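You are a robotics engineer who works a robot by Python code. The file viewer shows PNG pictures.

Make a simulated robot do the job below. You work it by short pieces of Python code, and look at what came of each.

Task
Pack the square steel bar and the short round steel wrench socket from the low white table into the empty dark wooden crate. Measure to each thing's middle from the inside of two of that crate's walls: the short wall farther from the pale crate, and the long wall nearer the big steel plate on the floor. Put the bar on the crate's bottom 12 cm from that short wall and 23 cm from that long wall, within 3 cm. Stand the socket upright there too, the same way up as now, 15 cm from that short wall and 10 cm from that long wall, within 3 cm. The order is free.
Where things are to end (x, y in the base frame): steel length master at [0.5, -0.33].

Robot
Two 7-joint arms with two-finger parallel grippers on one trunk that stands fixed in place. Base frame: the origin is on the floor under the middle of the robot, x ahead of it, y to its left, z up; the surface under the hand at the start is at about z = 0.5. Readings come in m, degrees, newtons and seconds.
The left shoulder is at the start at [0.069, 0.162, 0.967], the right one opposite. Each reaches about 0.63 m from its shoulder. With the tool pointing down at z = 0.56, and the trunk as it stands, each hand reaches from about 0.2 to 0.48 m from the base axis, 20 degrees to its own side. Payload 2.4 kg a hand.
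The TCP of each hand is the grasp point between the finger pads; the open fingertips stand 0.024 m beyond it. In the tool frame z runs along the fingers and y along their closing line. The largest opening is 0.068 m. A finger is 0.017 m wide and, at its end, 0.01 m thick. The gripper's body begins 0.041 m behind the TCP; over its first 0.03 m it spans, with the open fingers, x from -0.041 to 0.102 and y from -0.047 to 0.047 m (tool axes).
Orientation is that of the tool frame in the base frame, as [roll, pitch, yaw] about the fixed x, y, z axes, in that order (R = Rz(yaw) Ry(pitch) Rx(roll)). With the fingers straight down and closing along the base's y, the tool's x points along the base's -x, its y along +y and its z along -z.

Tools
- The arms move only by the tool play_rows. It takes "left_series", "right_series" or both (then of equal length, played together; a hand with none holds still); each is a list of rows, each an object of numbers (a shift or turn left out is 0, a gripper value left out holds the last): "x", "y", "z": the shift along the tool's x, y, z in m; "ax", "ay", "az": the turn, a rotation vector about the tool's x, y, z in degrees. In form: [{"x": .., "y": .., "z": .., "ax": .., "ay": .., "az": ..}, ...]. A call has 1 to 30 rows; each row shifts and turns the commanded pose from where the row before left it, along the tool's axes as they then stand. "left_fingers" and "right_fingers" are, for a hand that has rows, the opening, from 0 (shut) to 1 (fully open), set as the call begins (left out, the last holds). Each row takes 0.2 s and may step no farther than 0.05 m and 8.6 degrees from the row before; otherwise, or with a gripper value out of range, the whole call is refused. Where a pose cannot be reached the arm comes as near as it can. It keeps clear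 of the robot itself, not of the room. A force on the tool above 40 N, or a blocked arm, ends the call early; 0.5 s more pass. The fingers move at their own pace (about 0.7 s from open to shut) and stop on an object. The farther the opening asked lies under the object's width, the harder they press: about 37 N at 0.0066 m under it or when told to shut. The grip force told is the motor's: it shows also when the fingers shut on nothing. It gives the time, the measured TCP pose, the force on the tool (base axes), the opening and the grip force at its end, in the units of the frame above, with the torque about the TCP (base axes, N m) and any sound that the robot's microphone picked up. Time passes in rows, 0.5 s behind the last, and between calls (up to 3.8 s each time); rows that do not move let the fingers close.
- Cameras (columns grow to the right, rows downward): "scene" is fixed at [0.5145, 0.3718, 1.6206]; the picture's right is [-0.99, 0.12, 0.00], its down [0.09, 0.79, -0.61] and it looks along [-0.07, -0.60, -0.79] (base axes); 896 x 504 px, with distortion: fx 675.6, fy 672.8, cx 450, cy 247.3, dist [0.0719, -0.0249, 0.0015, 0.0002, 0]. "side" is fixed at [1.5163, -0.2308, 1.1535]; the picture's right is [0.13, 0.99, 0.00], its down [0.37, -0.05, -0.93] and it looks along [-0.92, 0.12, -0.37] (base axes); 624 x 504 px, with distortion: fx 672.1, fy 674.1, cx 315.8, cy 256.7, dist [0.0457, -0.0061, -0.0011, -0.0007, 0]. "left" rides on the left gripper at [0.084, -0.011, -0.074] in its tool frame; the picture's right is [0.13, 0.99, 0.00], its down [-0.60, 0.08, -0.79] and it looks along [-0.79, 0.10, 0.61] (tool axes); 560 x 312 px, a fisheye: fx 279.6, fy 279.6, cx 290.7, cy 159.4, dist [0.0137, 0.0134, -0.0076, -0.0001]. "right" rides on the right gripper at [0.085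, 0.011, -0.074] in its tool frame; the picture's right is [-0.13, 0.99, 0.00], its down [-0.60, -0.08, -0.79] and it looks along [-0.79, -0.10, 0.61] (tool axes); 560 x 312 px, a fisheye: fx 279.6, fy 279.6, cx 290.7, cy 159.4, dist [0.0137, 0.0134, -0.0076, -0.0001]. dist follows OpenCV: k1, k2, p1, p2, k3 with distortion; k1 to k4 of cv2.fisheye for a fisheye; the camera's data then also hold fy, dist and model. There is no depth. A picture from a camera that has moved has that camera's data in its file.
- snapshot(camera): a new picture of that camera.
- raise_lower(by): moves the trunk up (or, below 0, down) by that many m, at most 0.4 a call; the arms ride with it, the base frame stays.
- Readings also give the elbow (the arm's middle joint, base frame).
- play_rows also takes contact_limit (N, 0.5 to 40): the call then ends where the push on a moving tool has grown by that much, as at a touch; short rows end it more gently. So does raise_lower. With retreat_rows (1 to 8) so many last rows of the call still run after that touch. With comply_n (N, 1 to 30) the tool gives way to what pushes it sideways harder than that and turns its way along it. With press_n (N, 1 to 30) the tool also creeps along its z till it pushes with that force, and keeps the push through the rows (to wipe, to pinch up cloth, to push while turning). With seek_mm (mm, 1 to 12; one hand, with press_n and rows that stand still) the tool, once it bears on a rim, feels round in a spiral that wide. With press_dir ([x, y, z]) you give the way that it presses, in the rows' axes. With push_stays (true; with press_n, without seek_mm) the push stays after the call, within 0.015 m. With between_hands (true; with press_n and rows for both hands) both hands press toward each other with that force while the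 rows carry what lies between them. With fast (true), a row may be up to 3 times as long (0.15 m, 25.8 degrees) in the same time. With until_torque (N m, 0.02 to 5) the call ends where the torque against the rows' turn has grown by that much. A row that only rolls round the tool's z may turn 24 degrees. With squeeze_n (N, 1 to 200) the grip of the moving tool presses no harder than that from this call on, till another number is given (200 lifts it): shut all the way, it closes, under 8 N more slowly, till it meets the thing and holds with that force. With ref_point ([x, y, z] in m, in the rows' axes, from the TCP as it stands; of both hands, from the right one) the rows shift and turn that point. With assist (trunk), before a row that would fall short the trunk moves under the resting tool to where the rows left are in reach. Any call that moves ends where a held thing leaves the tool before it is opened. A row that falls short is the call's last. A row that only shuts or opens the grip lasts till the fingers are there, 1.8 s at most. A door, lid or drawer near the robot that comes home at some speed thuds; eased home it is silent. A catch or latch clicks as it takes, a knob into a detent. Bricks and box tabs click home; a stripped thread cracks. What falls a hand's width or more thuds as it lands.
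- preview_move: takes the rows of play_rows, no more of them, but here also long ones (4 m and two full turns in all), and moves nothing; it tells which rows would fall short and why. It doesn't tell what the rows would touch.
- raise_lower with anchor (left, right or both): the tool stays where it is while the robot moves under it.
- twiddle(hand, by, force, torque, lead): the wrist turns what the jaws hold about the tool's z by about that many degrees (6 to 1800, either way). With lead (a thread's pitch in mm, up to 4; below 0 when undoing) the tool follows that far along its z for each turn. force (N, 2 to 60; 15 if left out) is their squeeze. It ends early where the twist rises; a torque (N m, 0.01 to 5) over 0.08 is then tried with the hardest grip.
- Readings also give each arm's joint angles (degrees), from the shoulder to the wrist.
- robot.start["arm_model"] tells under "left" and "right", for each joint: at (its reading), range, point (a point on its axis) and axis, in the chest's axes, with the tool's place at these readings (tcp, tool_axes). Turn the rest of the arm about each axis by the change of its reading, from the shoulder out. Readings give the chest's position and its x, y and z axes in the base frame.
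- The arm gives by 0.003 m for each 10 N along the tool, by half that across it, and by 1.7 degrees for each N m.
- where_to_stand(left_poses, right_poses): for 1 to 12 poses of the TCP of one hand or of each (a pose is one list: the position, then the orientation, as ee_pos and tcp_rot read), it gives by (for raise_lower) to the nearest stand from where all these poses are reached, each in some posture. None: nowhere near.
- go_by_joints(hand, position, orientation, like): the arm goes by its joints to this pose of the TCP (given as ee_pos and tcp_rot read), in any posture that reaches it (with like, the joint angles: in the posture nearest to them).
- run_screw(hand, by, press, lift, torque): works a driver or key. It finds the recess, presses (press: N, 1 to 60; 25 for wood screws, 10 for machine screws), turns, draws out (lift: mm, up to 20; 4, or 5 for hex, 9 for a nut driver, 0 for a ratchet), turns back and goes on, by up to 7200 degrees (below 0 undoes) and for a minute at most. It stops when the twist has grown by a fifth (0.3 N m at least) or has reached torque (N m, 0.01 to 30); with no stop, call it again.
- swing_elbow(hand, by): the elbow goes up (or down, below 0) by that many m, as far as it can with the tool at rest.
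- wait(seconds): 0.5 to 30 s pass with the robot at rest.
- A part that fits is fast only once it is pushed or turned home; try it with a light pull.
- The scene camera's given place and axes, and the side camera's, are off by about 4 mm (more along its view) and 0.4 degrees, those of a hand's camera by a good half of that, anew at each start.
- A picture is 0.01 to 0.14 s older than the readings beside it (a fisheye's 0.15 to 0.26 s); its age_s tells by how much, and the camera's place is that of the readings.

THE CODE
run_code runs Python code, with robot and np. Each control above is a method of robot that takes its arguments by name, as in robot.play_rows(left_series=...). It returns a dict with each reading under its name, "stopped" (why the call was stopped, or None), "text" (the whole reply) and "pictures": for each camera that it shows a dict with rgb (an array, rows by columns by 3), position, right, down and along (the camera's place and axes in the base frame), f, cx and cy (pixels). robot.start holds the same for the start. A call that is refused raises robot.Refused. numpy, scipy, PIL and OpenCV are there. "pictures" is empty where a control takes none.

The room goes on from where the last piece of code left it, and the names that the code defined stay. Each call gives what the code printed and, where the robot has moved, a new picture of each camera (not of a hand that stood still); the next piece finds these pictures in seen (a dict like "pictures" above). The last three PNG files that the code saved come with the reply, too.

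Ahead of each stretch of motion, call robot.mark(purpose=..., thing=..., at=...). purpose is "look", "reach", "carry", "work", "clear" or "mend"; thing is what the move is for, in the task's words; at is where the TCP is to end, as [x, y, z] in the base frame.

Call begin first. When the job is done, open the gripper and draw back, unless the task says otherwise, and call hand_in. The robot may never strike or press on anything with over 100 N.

Request:
begin()

```text
The code runs in /workdir/runs/start0.
t: 0.0
left_ee_pos: [0.3433, 0.2326, 0.8741]
left_tcp_rot: [-179.9, 0.0, -179.9]
left_force: [-0.2, -0.1, -0.5]
left_wrist_torque: [0.03, -0.04, 0.03]
left_finger_gap: 0.0679
left_finger_force: 0.1
left_joint angles: [-21.9, 120.2, 38.6, 115.7, 113.0, -80.5, 41.9]
left_elbow: [0.1585, 0.3601, 1.0676]
right_ee_pos: [0.2048, -0.305, 0.8683]
right_tcp_rot: [-179.8, -0.1, -179.9]
right_force: [-0.3, 0.3, -0.1]
right_wrist_torque: [-0.02, -0.04, -0.02]
right_finger_gap: 0.0677
right_finger_force: 0.1
right_joint angles: [-43.0, 71.3, 83.3, 140.2, 104.5, -115.5, 35.4]
right_elbow: [0.0252, -0.3973, 0.9342]
trunk travel left (down, up): [-0.184, 0.666]
chest position: [0.0537, -0.0005, 0.9693]
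chest axes: [[0.9794, 0.0001, -0.202], [0.0, 1.0, 0.0004], [0.202, -0.0004, 0.9794]]
at 0 s; pictures: scene, right, left, side
```

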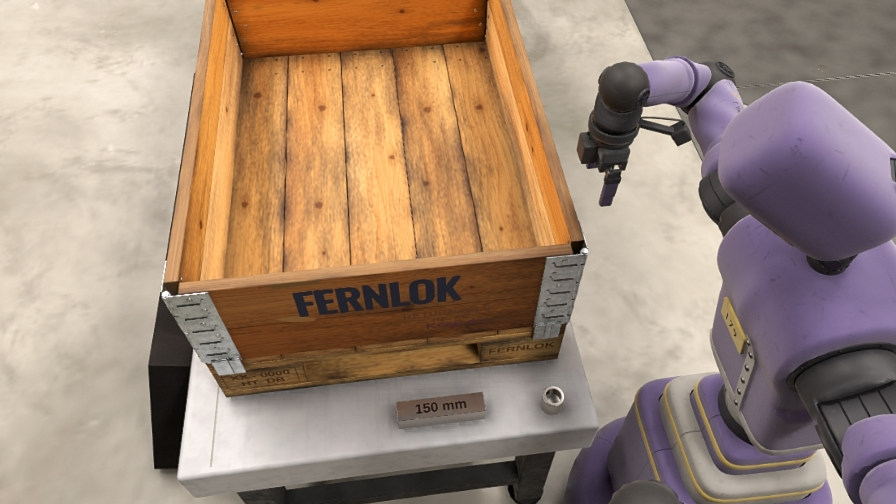

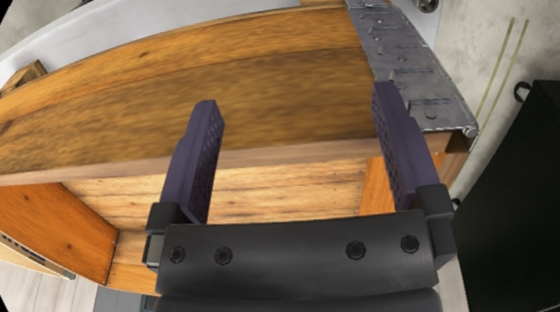

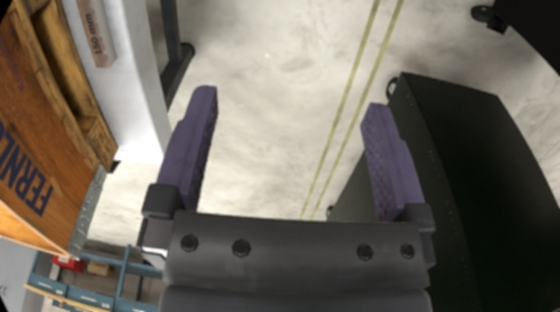

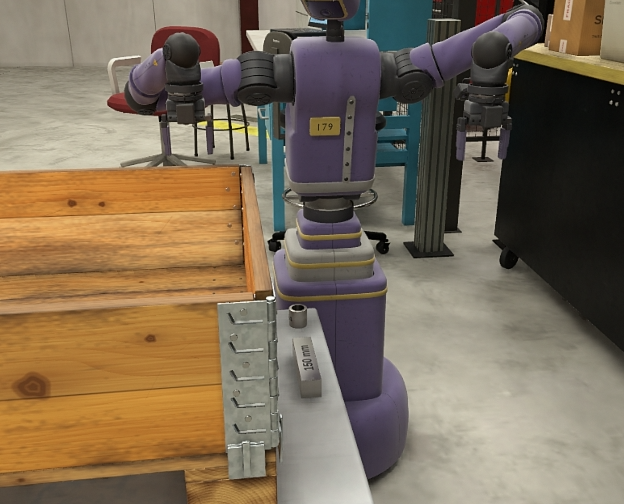

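```python
import cv2, json
from PIL import Image
S=robot.start
print(S.keys())
for k,v in S['pictures'].items():
    print(k,{a:(b if a!='rgb' else b.shape) for a,b in v.items()})
    Image.fromarray(v['rgb']).save(f'start_{k}.png')
print(S['arm_model'])
print(S['text'])
def up(img,box,s,name):
    x0,y0,x1,y1=box
    c=cv2.resize(img[y0:y1,x0:x1],None,fx=s,fy=s,interpolation=cv2.INTER_CUBIC)
    Image.fromarray(c).save(name)
up(S['pictures']['scene']['rgb'],(0,0,896,504),2,'a.png')
up(S['pictures']['right']['rgb'],(0,0,560,312),3,'b.png')
up(S['pictures']['left']['rgb'],(0,0,560,312),3,'c.png')
```

```text
dict_keys(['stopped', 'text', 't', 'left_ee_pos', 'left_tcp_rot', 'left_force', 'left_wrist_torque', 'left_finger_gap', 'left_finger_force', 'left_joint angles', 'left_elbow', 'right_ee_pos', 'right_tcp_rot', 'right_force', 'right_wrist_torque', 'right_finger_gap', 'right_finger_force', 'right_joint angles', 'right_elbow', 'trunk travel left (down, up)', 'chest position', 'chest axes', 'pictures', 'arm_model'])
scene {'position': array([0.5145, 0.3718, 1.6206]), 'right': array([-0.9929,  0.1187,  0.    ]), 'down': array([ 0.0943,  0.7886, -0.6077]), 'along': array([-0.0721, -0.6034, -0.7942]), 'f': 675.6, 'cx': 450.0, 'cy': 247.3, 'fy': 672.8, 'dist': array([ 0.0719, -0.0249,  0.0015,  0.0002,  0.    ]), 'model': 'radial', 'age_s': 0.039, 'rgb': (504, 896, 3)}
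right {'position': array([ 0.1218, -0.2929,  0.9428]), 'right': array([1.268e-01, 9.919e-01, 1.000e-04]), 'down': array([ 0.604 , -0.0773,  0.7932]), 'along': array([ 0.7868, -0.1006, -0.609 ]), 'f': 279.6, 'cx': 290.7, 'cy': 159.4, 'fy': 279.6, 'dist': array([ 0.0137,  0.0134, -0.0076, -0.0001]), 'model': 'fisheye', 'age_s': 0.227, 'rgb': (312, 560, 3)}
left {'position': array([0.2604, 0.2206, 0.9488]), 'right': array([-1.287e-01,  9.917e-01,  2.000e-04]), 'down': array([0.6042, 0.0783, 0.7929]), 'along': array([ 0.7864,  0.1022, -0.6093]), 'f': 279.6, 'cx': 290.7, 'cy': 159.4, 'fy': 279.6, 'dist': array([ 0.0137,  0.0134, -0.0076, -0.0001]), 'model': 'fisheye', 'age_s': 0.163, 'rgb': (312, 560, 3)}
side {'position': array([ 1.5163, -0.2308,  1.1535]), 'right': array([0.1315, 0.9913, 0.    ]), 'down': array([ 0.368 , -0.0488, -0.9285]), 'along': array([-0.9205,  0.1221, -0.3712]), 'f': 672.1, 'cx': 315.8, 'cy': 256.7, 'fy': 674.1, 'dist': array([ 0.0457, -0.0061, -0.0011, -0.0007,  0.    ]), 'model': 'radial', 'age_s': 0.021, 'rgb': (504, 624, 3)}
{'left': {'at': [-21.89, 120.19, 38.63, 115.74, 113.01, -80.48, 41.94], 'range': [[-66.0, 170.0], [-23.0, 147.0], [-147.0, 147.0], [2.0, 144.0], [-164.0, 164.0], [-115.0, 115.0], [-172.0, 172.0]], 'point': [[0.0162, 0.1015, -0.0003], [0.0162, 0.1627, -0.0003], [0.0295, 0.2247, 0.0332], [0.0848, 0.3612, 0.117], [0.1529, 0.3316, 0.1297], [0.266, 0.2327, 0.1281], [0.2773, 0.2327, 0.0742]], 'axis': [[-0.0001, -1.0, 0.0004], [0.9294, -0.0002, -0.3691], [-0.1857, -0.8645, -0.467], [0.3309, 0.3925, -0.8582], [-0.7527, 0.6583, 0.0108], [-0.6532, -0.7447, -0.1369], [-0.2054, 0.0003, 0.9787]], 'slides': [False, False, False, False, False, False, False], 'tcp': [0.3001, 0.2327, -0.0344], 'tool_axes': [[-0.9787, -0.0012, -0.2054], [-0.0012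, 1.0, -0.0005], [0.2054, -0.0003, -0.9787]]}, 'right': {'at': [-43.01, 71.27, 83.27, 140.25, 104.46, -115.55, 35.39], 'range': [[-66.0, 170.0], [-23.0, 147.0], [-147.0, 147.0], [2.0, 144.0], [-164.0, 164.0], [-115.0, 115.0], [-172.0, 172.0]], 'point': [[0.0162, -0.1007, -0.0002], [0.0161, -0.1618, -0.0002], [0.0005, -0.2298, -0.017], [-0.0171, -0.3967, -0.0404], [0.0385, -0.382, 0.0083], [0.1333, -0.3032, 0.0941], [0.1445, -0.3033, 0.0403]], 'axis': [[-0.0001, -1.0, 0.0004], [-0.7339, 0.0004, 0.6793], [-0.2182, -0.9471, -0.2353], [-0.6535, -0.0372, 0.756], [0.6313, 0.5243, 0.5715], [0.5676, -0.8144, 0.1202], [0.2046, -0.0019, -0.9788]], 'slides': [False, False, False, False, False, False, False], 'tcp': [0.1672, -0.3035, -0.0684], 'tool_axes': [[-0.9788, -0.0013, -0.2046], [-0.0009, 1.0, -0.0021], [0.2046, -0.0019, -0.9788]]}}
t: 0.0
left_ee_pos: [0.3433, 0.2326, 0.8741]
left_tcp_rot: [-179.9, 0.0, -179.9]
left_force: [-0.2, -0.1, -0.5]
left_wrist_torque: [0.03, -0.04, 0.03]
left_finger_gap: 0.0679
left_finger_force: 0.1
left_joint angles: [-21.9, 120.2, 38.6, 115.7, 113.0, -80.5, 41.9]
left_elbow: [0.1585, 0.3601, 1.0676]
right_ee_pos: [0.2048, -0.305, 0.8683]
right_tcp_rot: [-179.8, -0.1, -179.9]
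right_force: [-0.3, 0.3, -0.1]
right_wrist_torque: [-0.02, -0.04, -0.02]
right_finger_gap: 0.0677
right_finger_force: 0.1
right_joint angles: [-43.0, 71.3, 83.3, 140.2, 104.5, -115.5, 35.4]
right_elbow: [0.0252, -0.3973, 0.9342]
trunk travel left (down, up): [-0.184, 0.666]
chest position: [0.0537, -0.0005, 0.9693]
chest axes: [[0.9794, 0.0001, -0.202], [0.0, 1.0, 0.0004], [0.202, -0.0004, 0.9794]]
at 0 s; pictures: a.png, b.png, c.png
```

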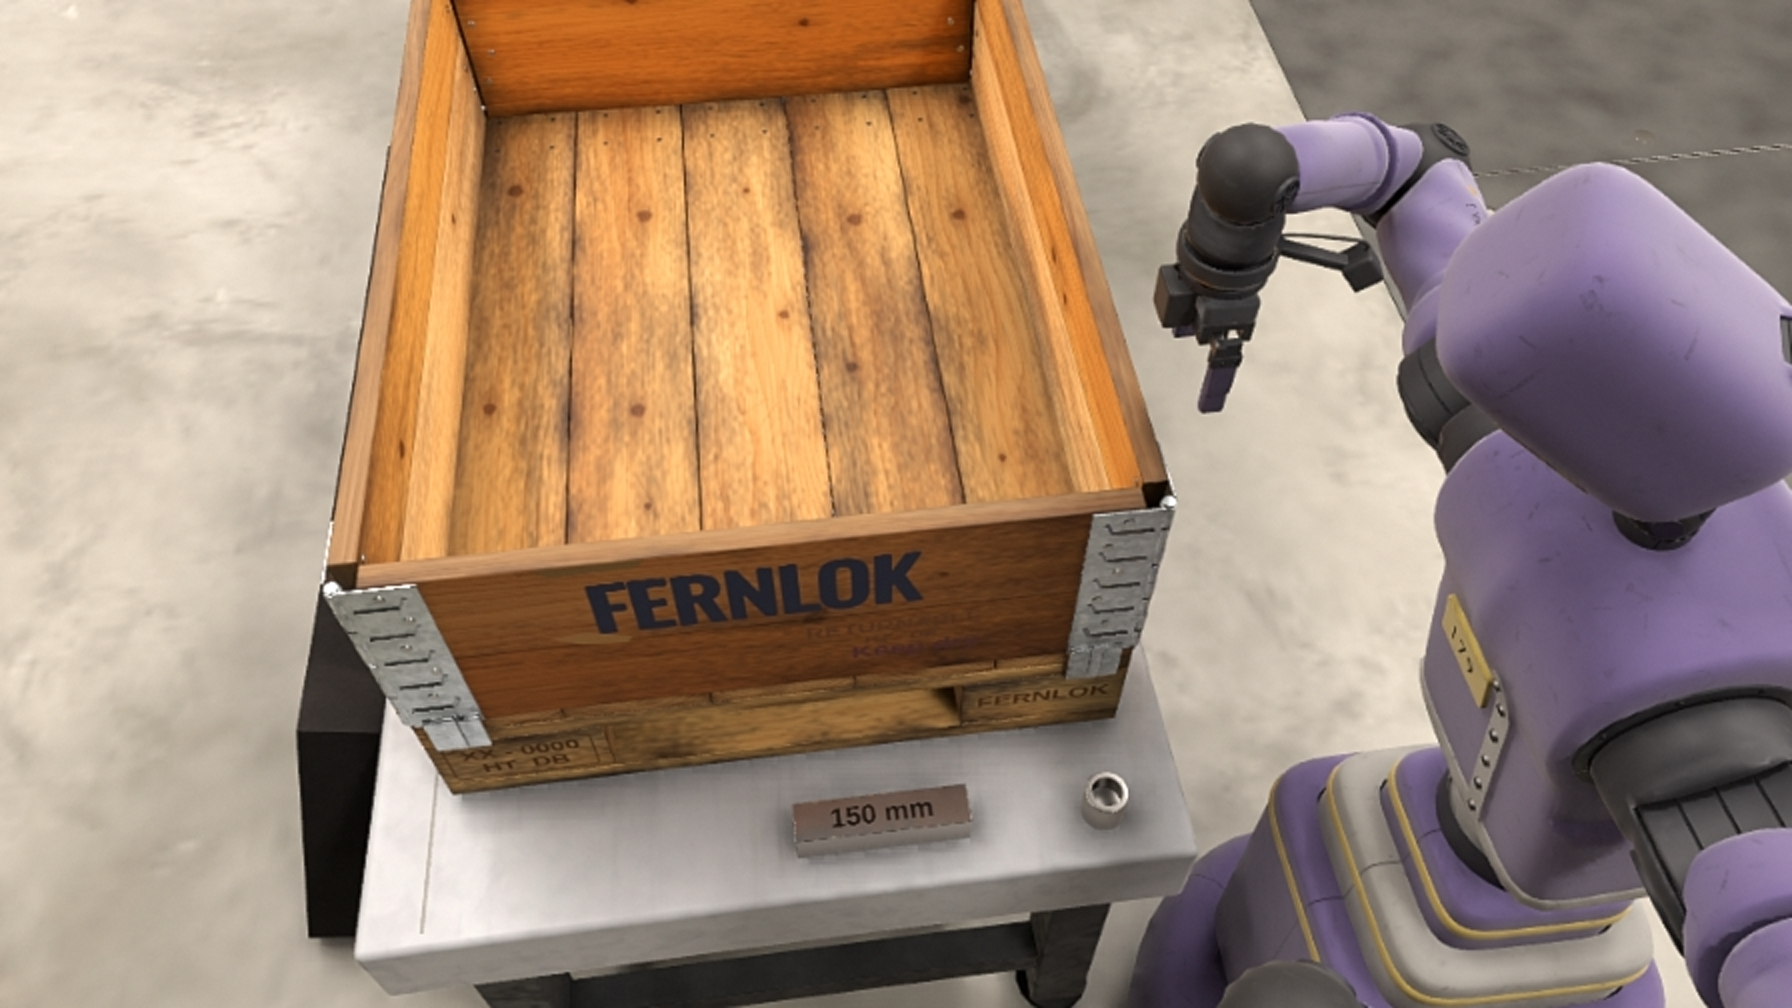

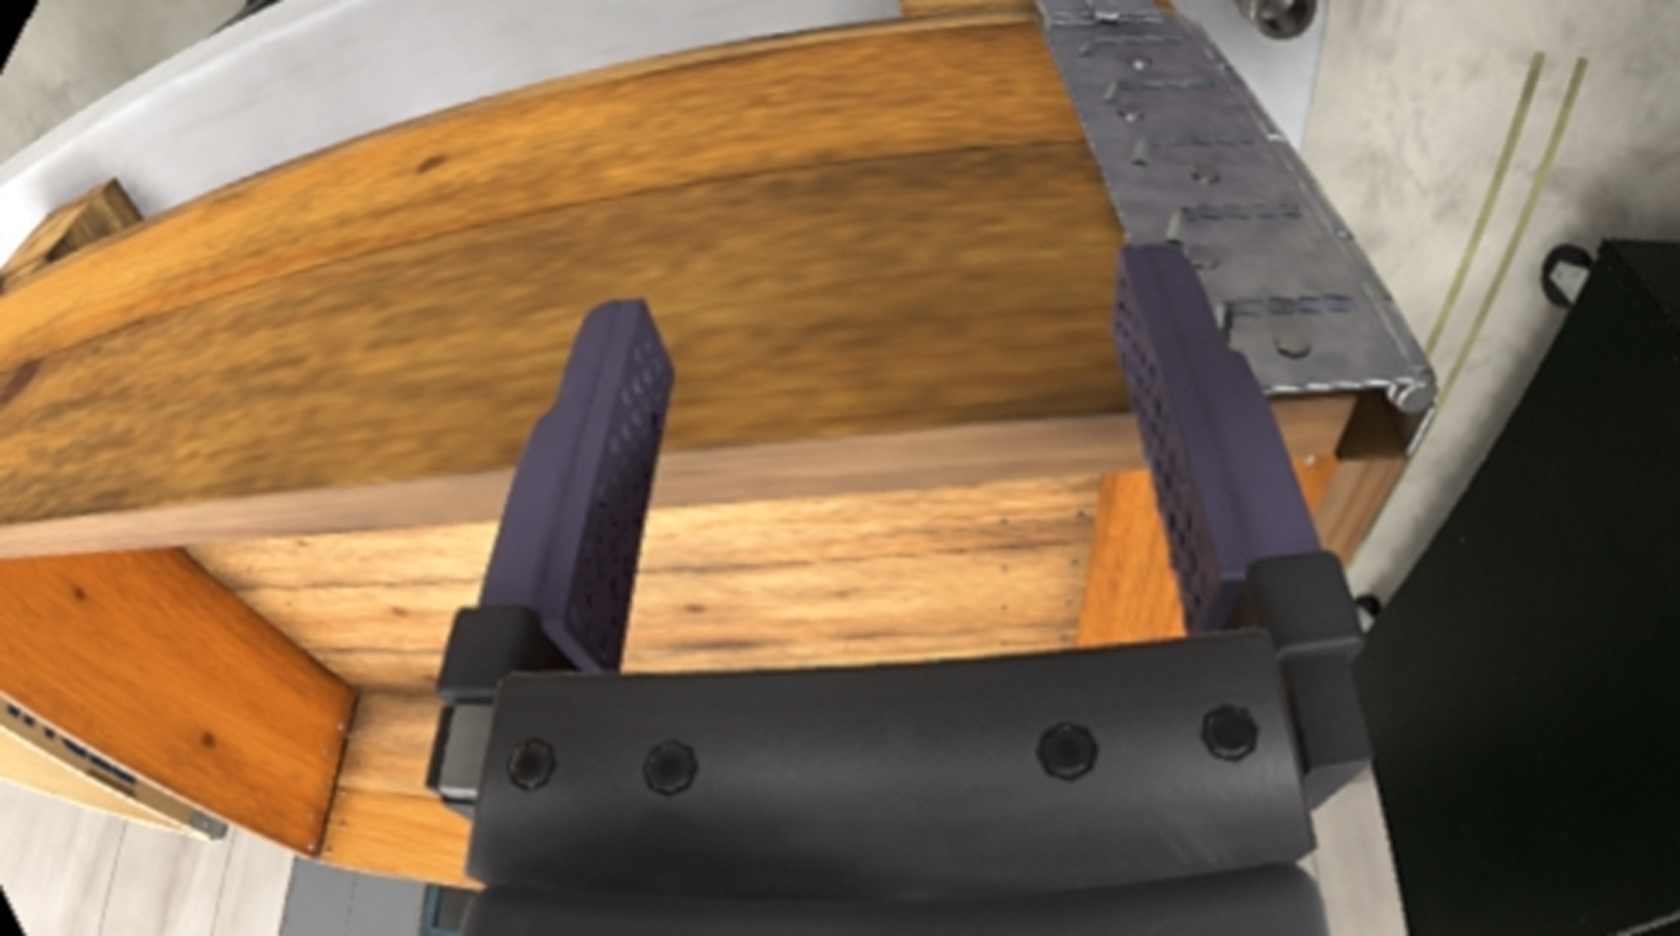

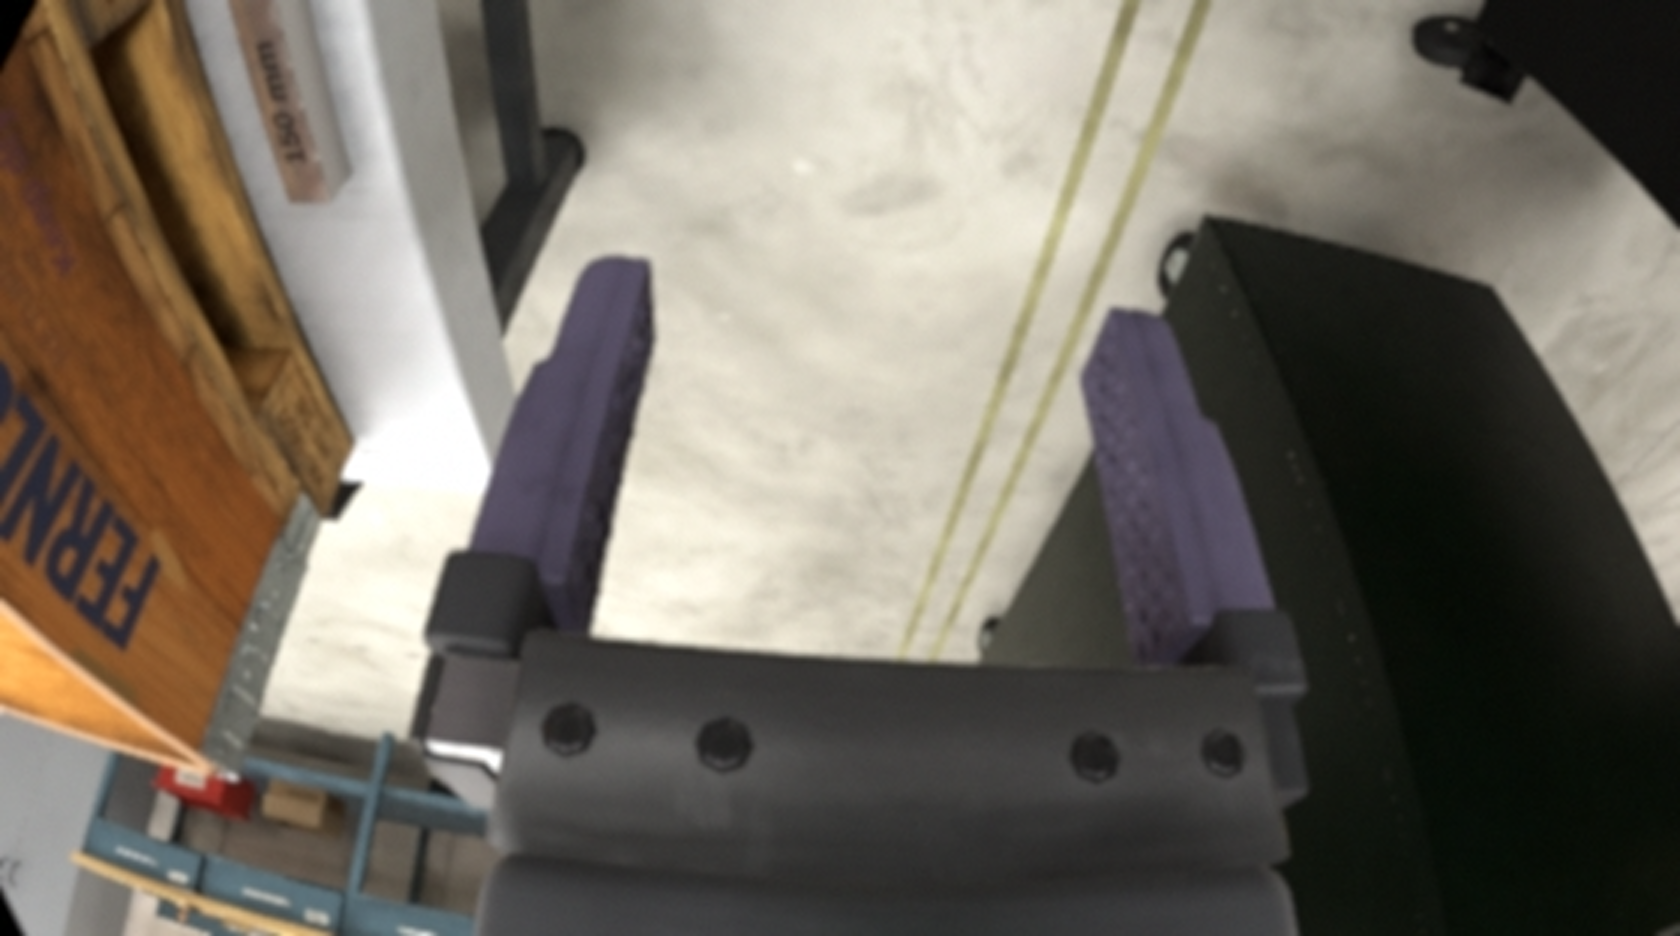

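```python
from scipy.spatial.transform import Rotation as Rot
from scipy.optimize import least_squares
def KD(c):
    return np.array([[c['f'],0,c['cx']],[0,c['fy'],c['cy']],[0,0,1]]),np.array(c['dist'],float)
def Rc(c):
    R=np.array([c['right'],c['down'],c['along']],float)
    u,s,vt=np.linalg.svd(R); return u@vt
def ray(c,uv):
    K,D=KD(c); p=np.array([[uv]],float)
    q=(cv2.fisheye.undistortPoints(p,K,D) if c['model']=='fisheye' else cv2.undistortPoints(p,K,D))[0,0]
    d=Rc(c).T@np.array([q[0],q[1],1]); return np.array(c['position'],float),d/np.linalg.norm(d)
def proj(c,P):
    P=np.atleast_2d(np.array(P,float)); K,D=KD(c)
    X=(P-c['position'])@Rc(c).T
    if c['model']=='fisheye':
        r=np.hypot(X[:,0],X[:,1]); th=np.arctan2(r,X[:,2]); td=th*(1+D[0]*th**2+D[1]*th**4+D[2]*th**6+D[3]*th**8)
        return np.c_[K[0,0]*td*X[:,0]/r+K[0,2],K[1,1]*td*X[:,1]/r+K[1,2]]
    return cv2.projectPoints(X,np.zeros(3),np.zeros(3),K,D)[0][:,0]
def onz(c,uv,z):
    o,d=ray(c,uv); return o+d*(z-o[2])/d[2]
def tri(obs):
    A=np.zeros((3,3));b=np.zeros(3)
    for c,uv in obs:
        o,d=ray(c,uv);M=np.eye(3)-np.outer(d,d);A+=M;b+=M@o
    P=np.linalg.solve(A,b)
    return P,[np.round(proj(c,P)[0]-uv,1) for c,uv in obs]
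def grid(img,box,s,name,step=10):
    x0,y0,x1,y1=box
    c=cv2.resize(img[y0:y1,x0:x1],None,fx=s,fy=s,interpolation=cv2.INTER_CUBIC).copy()
    for x in range((x0//step+1)*step,x1,step):
        X=int((x-x0+0.5)*s); cv2.line(c,(X,0),(X,10),(0,255,0),1); cv2.putText(c,str(x),(X-12,22),0,0.4,(0,255,0),1)
        for y in range((y0//step+1)*step,y1,step):
            cv2.circle(c,(X,int((y-y0+0.5)*s)),1,(0,255,0),-1)
    for y in range((y0//step+1)*step,y1,step):
        Y=int((y-y0+0.5)*s); cv2.line(c,(0,Y),(10,Y),(0,255,0),1); cv2.putText(c,str(y),(12,Y+4),0,0.4,(0,255,0),1)
    Image.fromarray(c).save(name)
np.set_printoptions(precision=4,suppress=True)
P0=S['pictures']
grid(P0['scene']['rgb'],(385,370,585,450),8,'a.png')
grid(P0['side']['rgb'],(240,280,350,410),8,'b.png')
grid(P0['side']['rgb'],(0,0,624,504),2,'c.png',50)
```

```text
at 0 s; pictures: a.png, b.png, c.png
```

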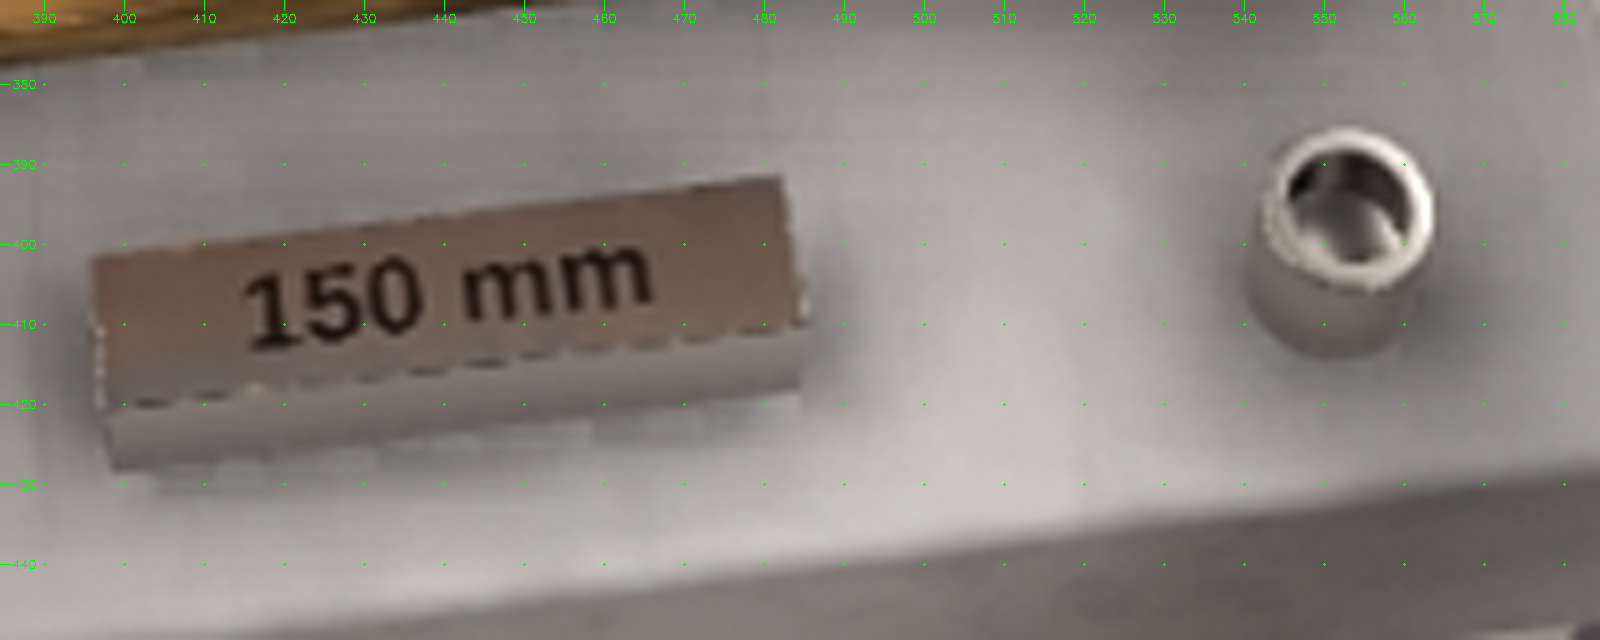

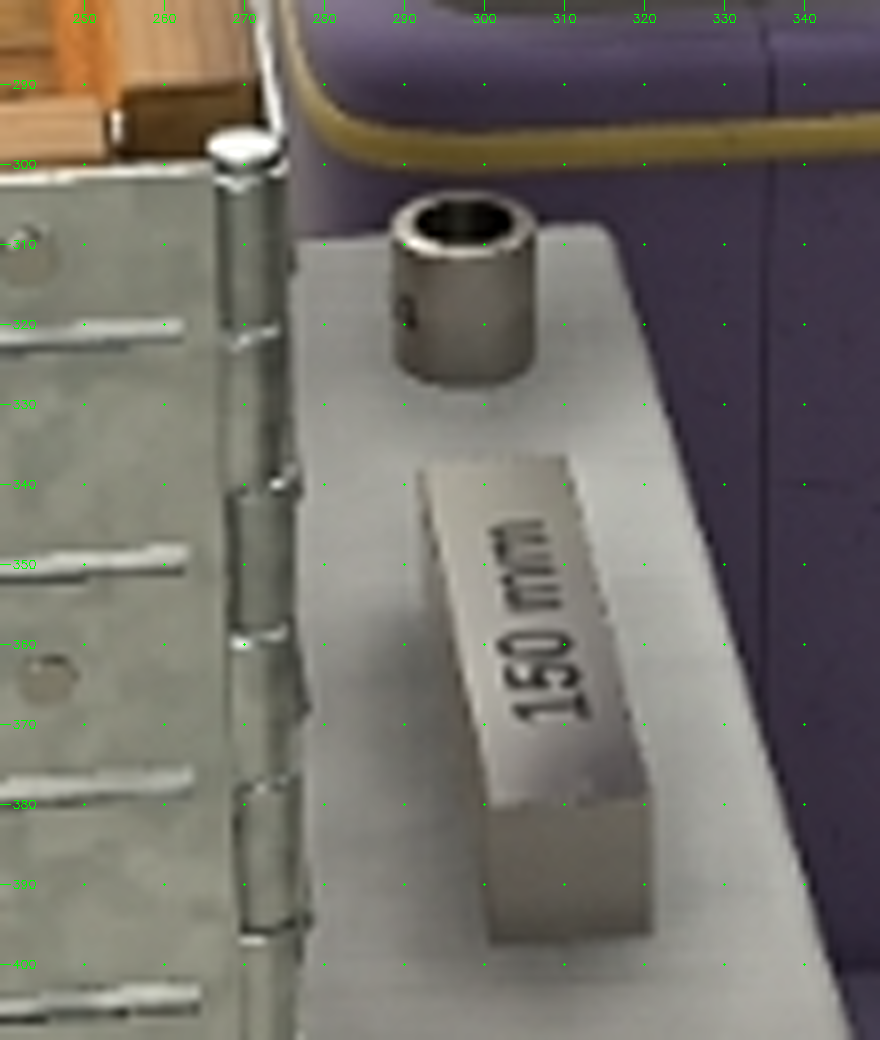

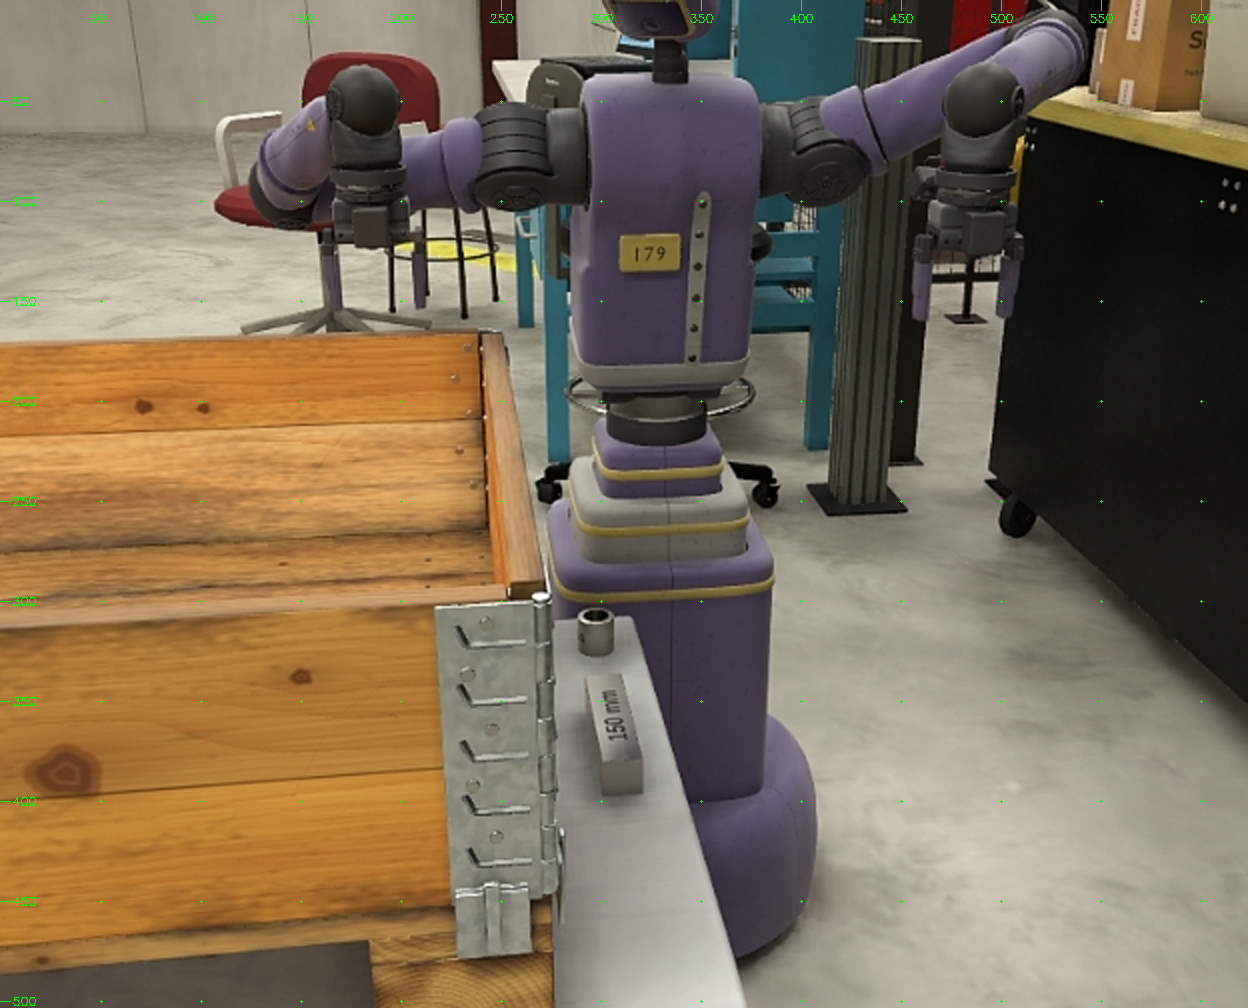

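```python
sc,sd,cl,cr=P0['scene'],P0['side'],P0['left'],P0['right']
pts={'bar far -y top':((395.7,401.8),(300,380.3)),'bar far +y top':((397.3,420.7),(321.2,378.8)),'bar near -y':((482.2,391.3),(292,337.3)),'bar near +y':((485.4,410.2),(310.3,336.5)),
'bar far +y bot':((398.3,428.3),(321,396.2)),'socket top':((553.2,395.7),(297.4,307.4)),
'hinge far':((165,294.5),(269.8,297.7)),'hinge near':((584,250),(249,165))}
for k,(a,b) in pts.items(): print(k,*tri([(sc,a),(sd,b)]))
grid(sc['rgb'],(530,220,610,290),10,'a.png')
grid(sc['rgb'],(150,260,230,320),10,'b.png')
grid(sd['rgb'],(200,150,300,310),6,'c.png')
```

```text
bar far -y top [ 0.5479 -0.129   0.5411] [array([ 0. , -0.1]), array([0.1, 0. ])]
bar far +y top [ 0.5478 -0.0938  0.5416] [array([-0.1,  0.5]), array([-0.4, -0.2])]
bar near -y [ 0.3991 -0.1287  0.5427] [array([-0.1,  0.5]), array([-0.4, -0.2])]
bar near +y [ 0.3989 -0.0941  0.5419] [array([-0.1,  0.7]), array([-0.6, -0.3])]
bar far +y bot [ 0.5482 -0.0944  0.5077] [array([-0.2,  0.6]), array([-0.6, -0.3])]
socket top [ 0.2804 -0.1055  0.5458] [array([-0.1,  0.4]), array([-0.3, -0.2])]
hinge far [ 0.8417 -0.1918  0.8348] [array([ 0.2, -0.7]), array([0.8, 0.5])]
hinge near [ 0.2519 -0.1926  0.8391] [array([-0.1,  0.8]), array([-0.5, -0.4])]
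at 0 s; pictures: a.png, b.png, c.png
```

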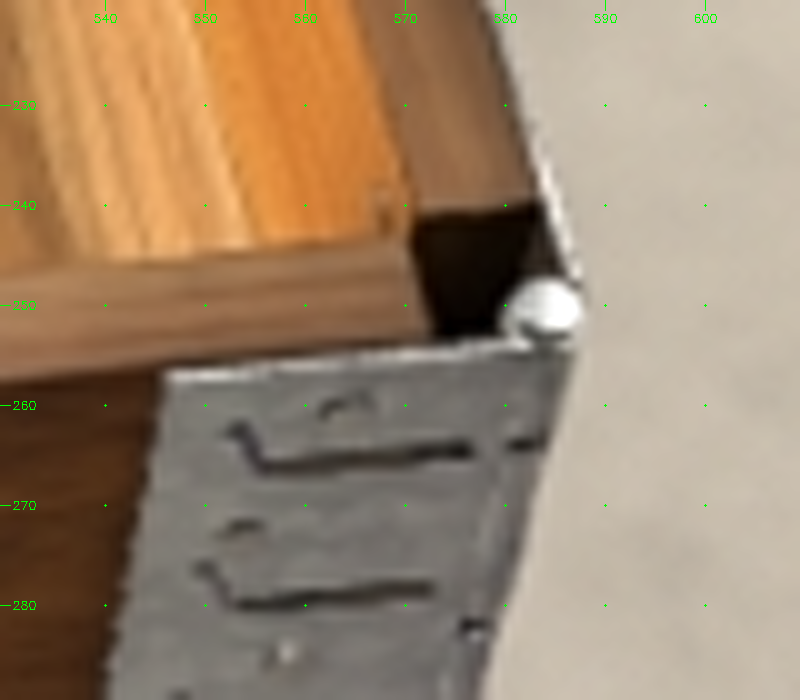

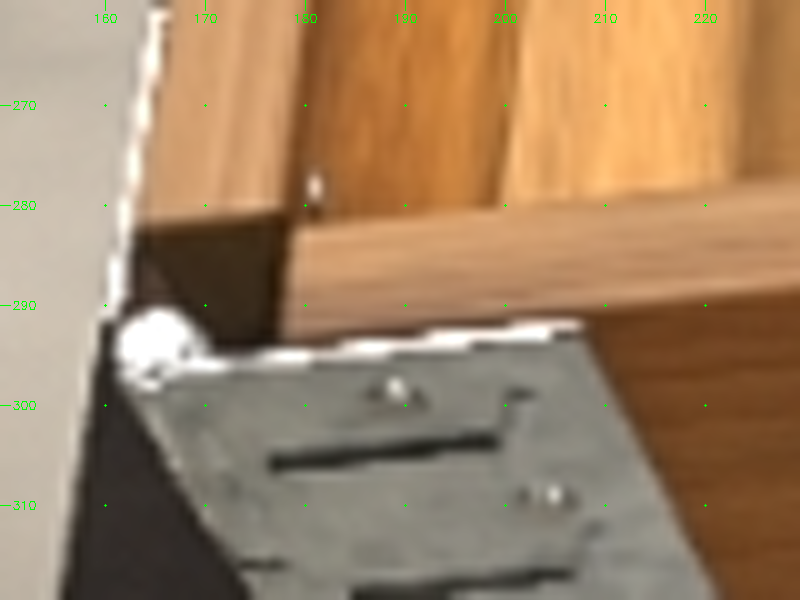

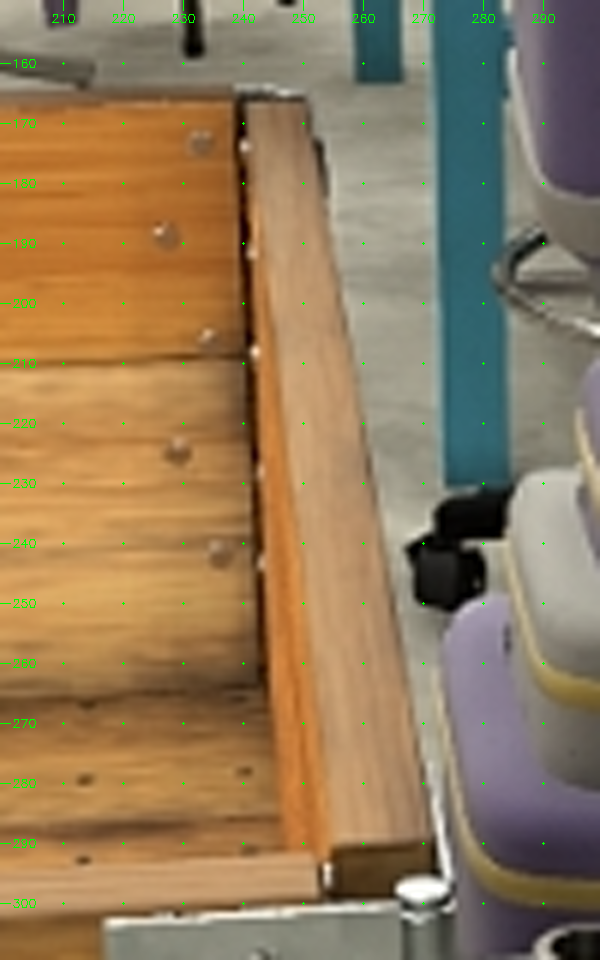

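```python
print('inner near top',tri([(sc,(570.3,242)),(sd,(239.6,166))]))
print('inner far top',tri([(sc,(178.3,281.3)),(sd,(253.5,291))]))
print('outer near top',tri([(sc,(572.7,253)),(sd,(250.3,166))]))
print('outer far top',tri([(sc,(177.3,294)),(sd,(270.8,289.3))]))
def onplane(c,uv,ax,v):
    o,d=ray(c,uv); return o+d*(v-o[ax])/d[ax]
print('floor near corner',onplane(sd,(242.5,263.5),0,0.269),onplane(sd,(0,276),0,0.269))
for z in (0.63,0.64,0.65): print(z,onz(sc,(243,58),z),onz(sc,(485.5,41),z))
for uv in [(228,397),(558,358),(178,479),(598,428)]: print(uv,onz(sc,uv,0.507))
for uv in [(625,0),(660,70),(896,0),(896,100)]: print('plate',uv,onz(sc,uv,0.0))
# fingertips projection
def Rm(rpy): return Rot.from_euler('xyz',rpy,degrees=True).as_matrix()
for h in ('left','right'):
    p=np.array(S[h+'_ee_pos']);R=Rm(S[h+'_tcp_rot'])
    tips=[p+R@np.array([0,s*0.039,0.024]) for s in (-1,1)]
    print(h,proj(sd,tips),proj(sc,tips))
grid(sd['rgb'],(140,90,240,170),10,'a.png')
grid(sd['rgb'],(430,90,530,170),10,'b.png')
grid(sc['rgb'],(560,50,740,220),6,'c.png')
```

```text
inner near top (array([ 0.2682, -0.2097,  0.8409]), [array([ 0. , -0.1]), array([0.1, 0.1])])
inner far top (array([ 0.8258, -0.2096,  0.8372]), [array([ 0. , -0.2]), array([0.2, 0.1])])
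outer near top (array([ 0.2693, -0.1898,  0.8406]), [array([ 0. , -0.1]), array([0.1, 0.1])])
outer far top (array([ 0.8245, -0.1893,  0.8369]), [array([ 0.2, -0.9]), array([0.9, 0.5])])
floor near corner [ 0.269  -0.2126  0.6437] [ 0.269  -0.6678  0.6426]
0.63 [ 0.8359 -0.9903  0.63  ] [ 0.266  -0.9912  0.63  ]
0.64 [ 0.8326 -0.9765  0.64  ] [ 0.2685 -0.9774  0.64  ]
0.65 [ 0.8294 -0.9628  0.65  ] [ 0.271  -0.9637  0.65  ]
(228, 397) [ 0.8402 -0.1907  0.507 ]
(558, 358) [ 0.2469 -0.1956  0.507 ]
(178, 479) [ 0.907  -0.0561  0.507 ]
(598, 428) [ 0.2086 -0.0568  0.507 ]
plate (625, 0) [-0.5043 -2.0579  0.    ]
plate (660, 70) [-0.511  -1.5986  0.    ]
plate (896, 0) [-1.5687 -1.901   0.    ]
plate (896, 100) [-1.2669 -1.3254  0.    ]
left [[460.1309 163.8952]
 [500.7925 162.4613]] [[589.6084 538.531 ]
 [609.8164 622.9134]]
right [[168.9146 158.3165]
 [209.6976 157.3165]] [[590.9373 170.3716]
 [603.6174 207.5136]]
at 0 s; pictures: a.png, b.png, c.png
```

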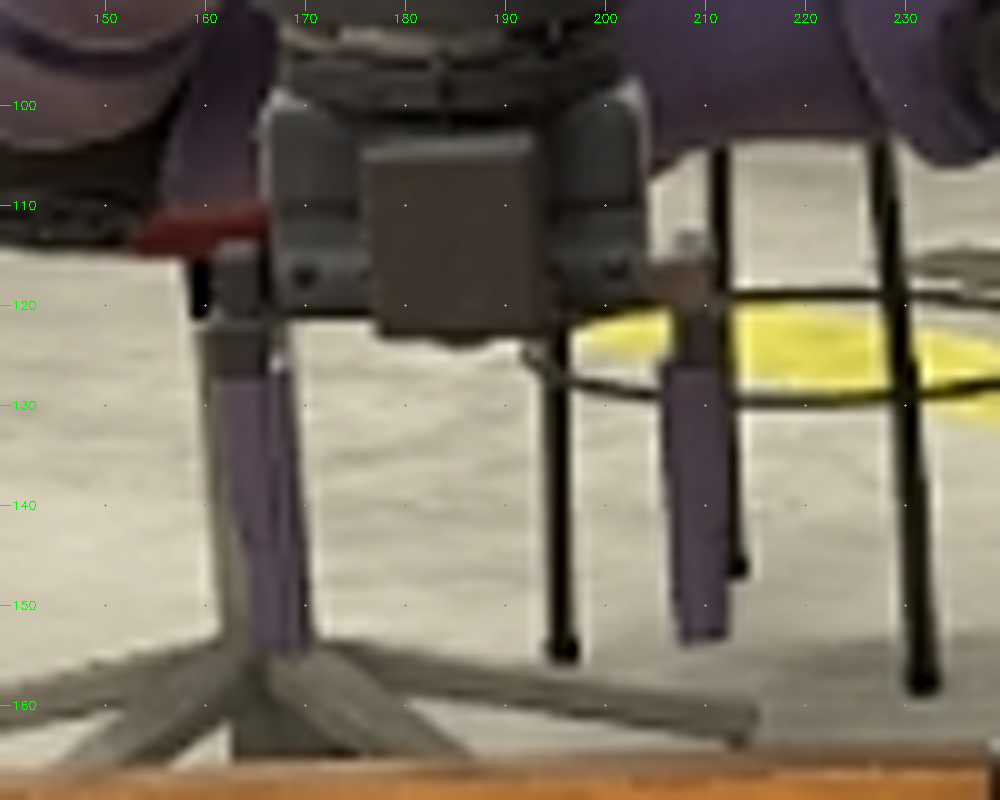

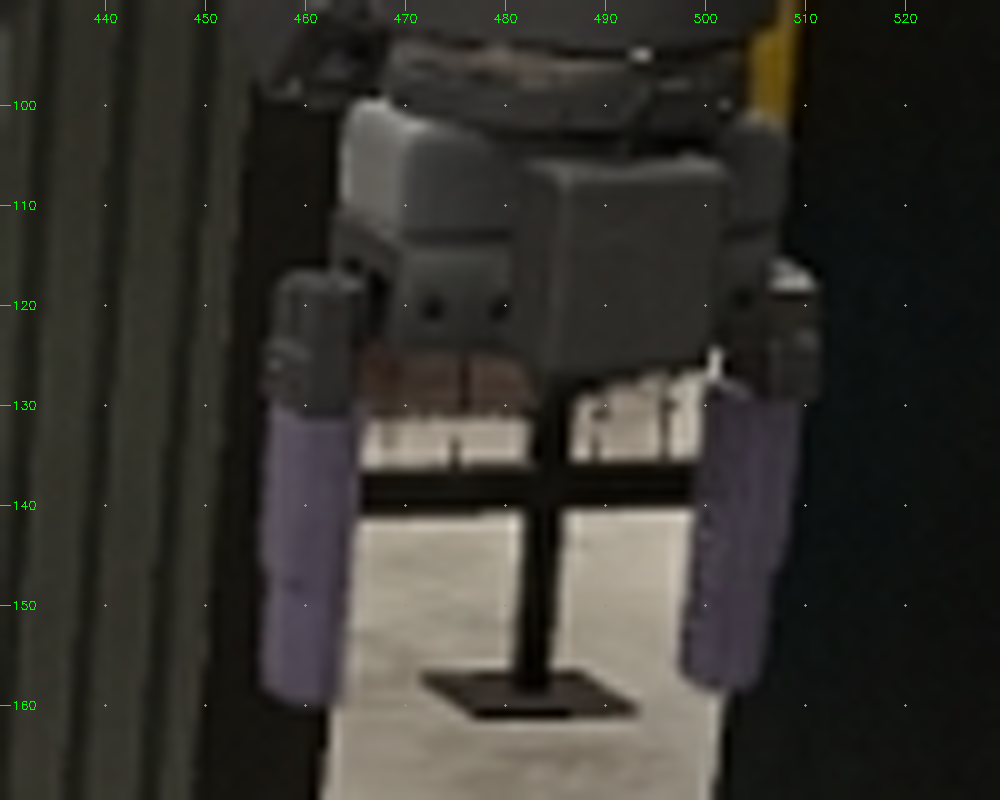

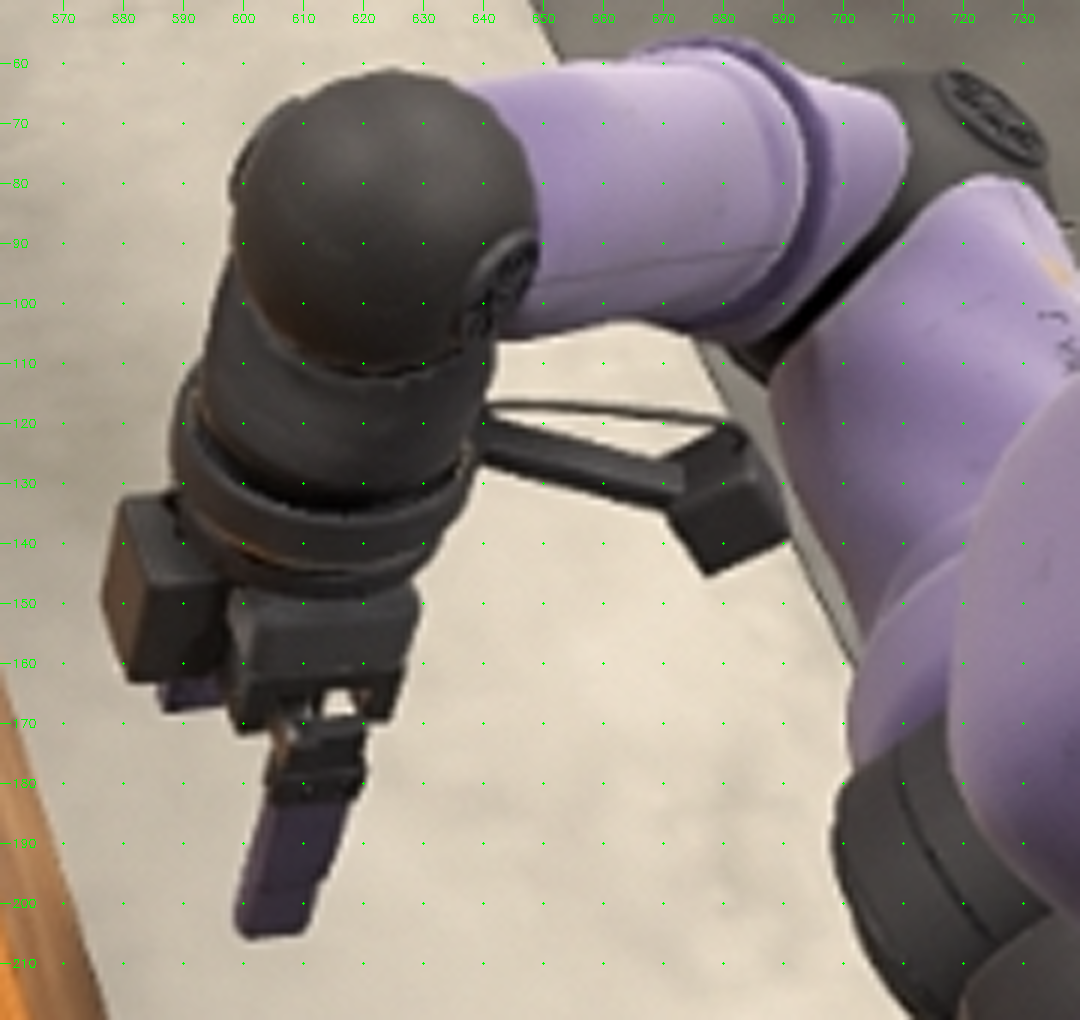

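```python
def adj(c,x):
    c2=dict(c); R=Rot.from_rotvec(x[3:6]).as_matrix(); M=Rc(c)@R.T
    c2['position']=np.array(c['position'])+x[:3]; c2['right'],c2['down'],c2['along']=M
    return c2
def tp(r,h,v): return np.array(r[h+'_ee_pos'])+Rm(r[h+'_tcp_rot'])@np.array(v)
known=[('side',tp(S,'right',[-0.0075,-0.039,0.024]),(167.8,155.3)),('side',tp(S,'right',[-0.0075,0.039,0.024]),(209.8,153.9)),
('side',tp(S,'left',[-0.0075,-0.039,0.024]),(460.8,160.2)),('side',tp(S,'left',[-0.0075,0.039,0.024]),(502.3,158.6)),
('scene',tp(S,'right',[0,0.043,0.024]),(604.8,205.6)),('scene',tp(S,'right',[0,-0.034,0.024]),(592.3,167.8))]
pts2=dict(pts); 
pts2.update({'in near':((570.3,242),(239.6,166)),'in far':((178.3,281.3),(253.5,291)),'out near':((572.7,253),(250.3,166)),'out far':((177.3,294),(270.8,289.3))})
del pts2['hinge near']
names=list(pts2)
X0=np.array([tri([(sc,pts2[n][0]),(sd,pts2[n][1])])[0] for n in names])
def res(x):
    C={'scene':adj(sc,x[:6]),'side':adj(sd,x[6:12])}; X=x[12:].reshape(-1,3); D=dict(zip(names,X))
    r=[x[0:3]/0.004,x[3:6]/np.radians(0.3),x[6:9]/0.004,x[9:12]/np.radians(0.3)]
    for c,P,uv in known: r.append((proj(C[c],P)[0]-uv)/0.7)
    r.append(((proj(C['scene'],X)-[pts2[n][0] for n in names])/0.5).ravel())
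    r.append(((proj(C['side'],X)-[pts2[n][1] for n in names])/0.5).ravel())
    r.append([(D['in near'][2]-D['in far'][2])/0.0005,(D['out near'][2]-D['out far'][2])/0.0005])
    return np.concatenate(r)
o=least_squares(res,np.r_[np.zeros(12),X0.ravel()],x_scale=0.001)
camx={'scene':o.x[:6],'side':o.x[6:12]}
print(o.cost,camx)
for n,P in zip(names,o.x[12:].reshape(-1,3)): print(n,P)
sc2,sd2=adj(sc,camx['scene']),adj(sd,camx['side'])
print('floor',onplane(sd2,(242.5,263.5),0,0.27),onplane(sd2,(0,276),0,0.27))
for z in (0.63,0.635,0.64): print(z,onz(sc2,(243,58),z),onz(sc2,(485.5,41),z))
for uv in [(228,397),(558,358),(178,479),(598,428)]: print(uv,onz(sc2,uv,0.5))
print('socket dia',onplane(sd2,(288.4,308),0,0.282),onplane(sd2,(306.4,308),0,0.282),onplane(sd2,(297.6,327.6),0,0.299))
dn=[180,0,180]
for nm,p in [('bar',[0.475,-0.108,0.527]),('sock',[0.282,-0.103,0.53]),('barT',[0.5,-0.33,0.662]),('sockT',[0.37,-0.36,0.665])]:
    for h in ('left','right'):
        try: print(nm,h,robot.where_to_stand(**{h+'_poses':[p+dn]})['text'])
        except Exception as e: print(nm,h,e)
```

```text
5.737753218395153 {'scene': array([ 0.    , -0.0006, -0.0014,  0.0038, -0.0044, -0.004 ]), 'side': array([ 0.0009,  0.0019, -0.0022, -0.0021, -0.0044,  0.0005])}
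bar far -y top [ 0.5506 -0.1282  0.5335]
bar far +y top [ 0.5507 -0.093   0.534 ]
bar near -y [ 0.4012 -0.1278  0.534 ]
bar near +y [ 0.401  -0.0932  0.5332]
bar far +y bot [ 0.5512 -0.0935  0.5   ]
socket top [ 0.2818 -0.1044  0.5362]
hinge far [ 0.8442 -0.1916  0.8301]
in near [ 0.2682 -0.2091  0.8324]
in far [ 0.8281 -0.2092  0.8323]
out near [ 0.2694 -0.189   0.8322]
out far [ 0.8269 -0.1891  0.8322]
floor [ 0.27   -0.2124  0.635 ] [ 0.27   -0.6684  0.6348]
0.63 [ 0.8332 -0.9813  0.63  ] [ 0.2669 -0.9765  0.63  ]
0.635 [ 0.8316 -0.9744  0.635 ] [ 0.2682 -0.9697  0.635 ]
0.64 [ 0.83   -0.9676  0.64  ] [ 0.2695 -0.9629  0.64  ]
(228, 397) [ 0.8444 -0.1907  0.5   ]
(558, 358) [ 0.2491 -0.192   0.5   ]
(178, 479) [ 0.9123 -0.0561  0.5   ]
(598, 428) [ 0.2111 -0.0529  0.5   ]
socket dia [ 0.282  -0.1232  0.5363] [ 0.282  -0.0861  0.5339] [ 0.299  -0.1065  0.499 ]
bar left by: None
bar right by: -0.1
sock left by: -0.1
sock right by: 0.0
barT left by: None
barT right by: None
sockT left by: None
sockT right by: -0.1
at 0 s; pictures: scene, side
```

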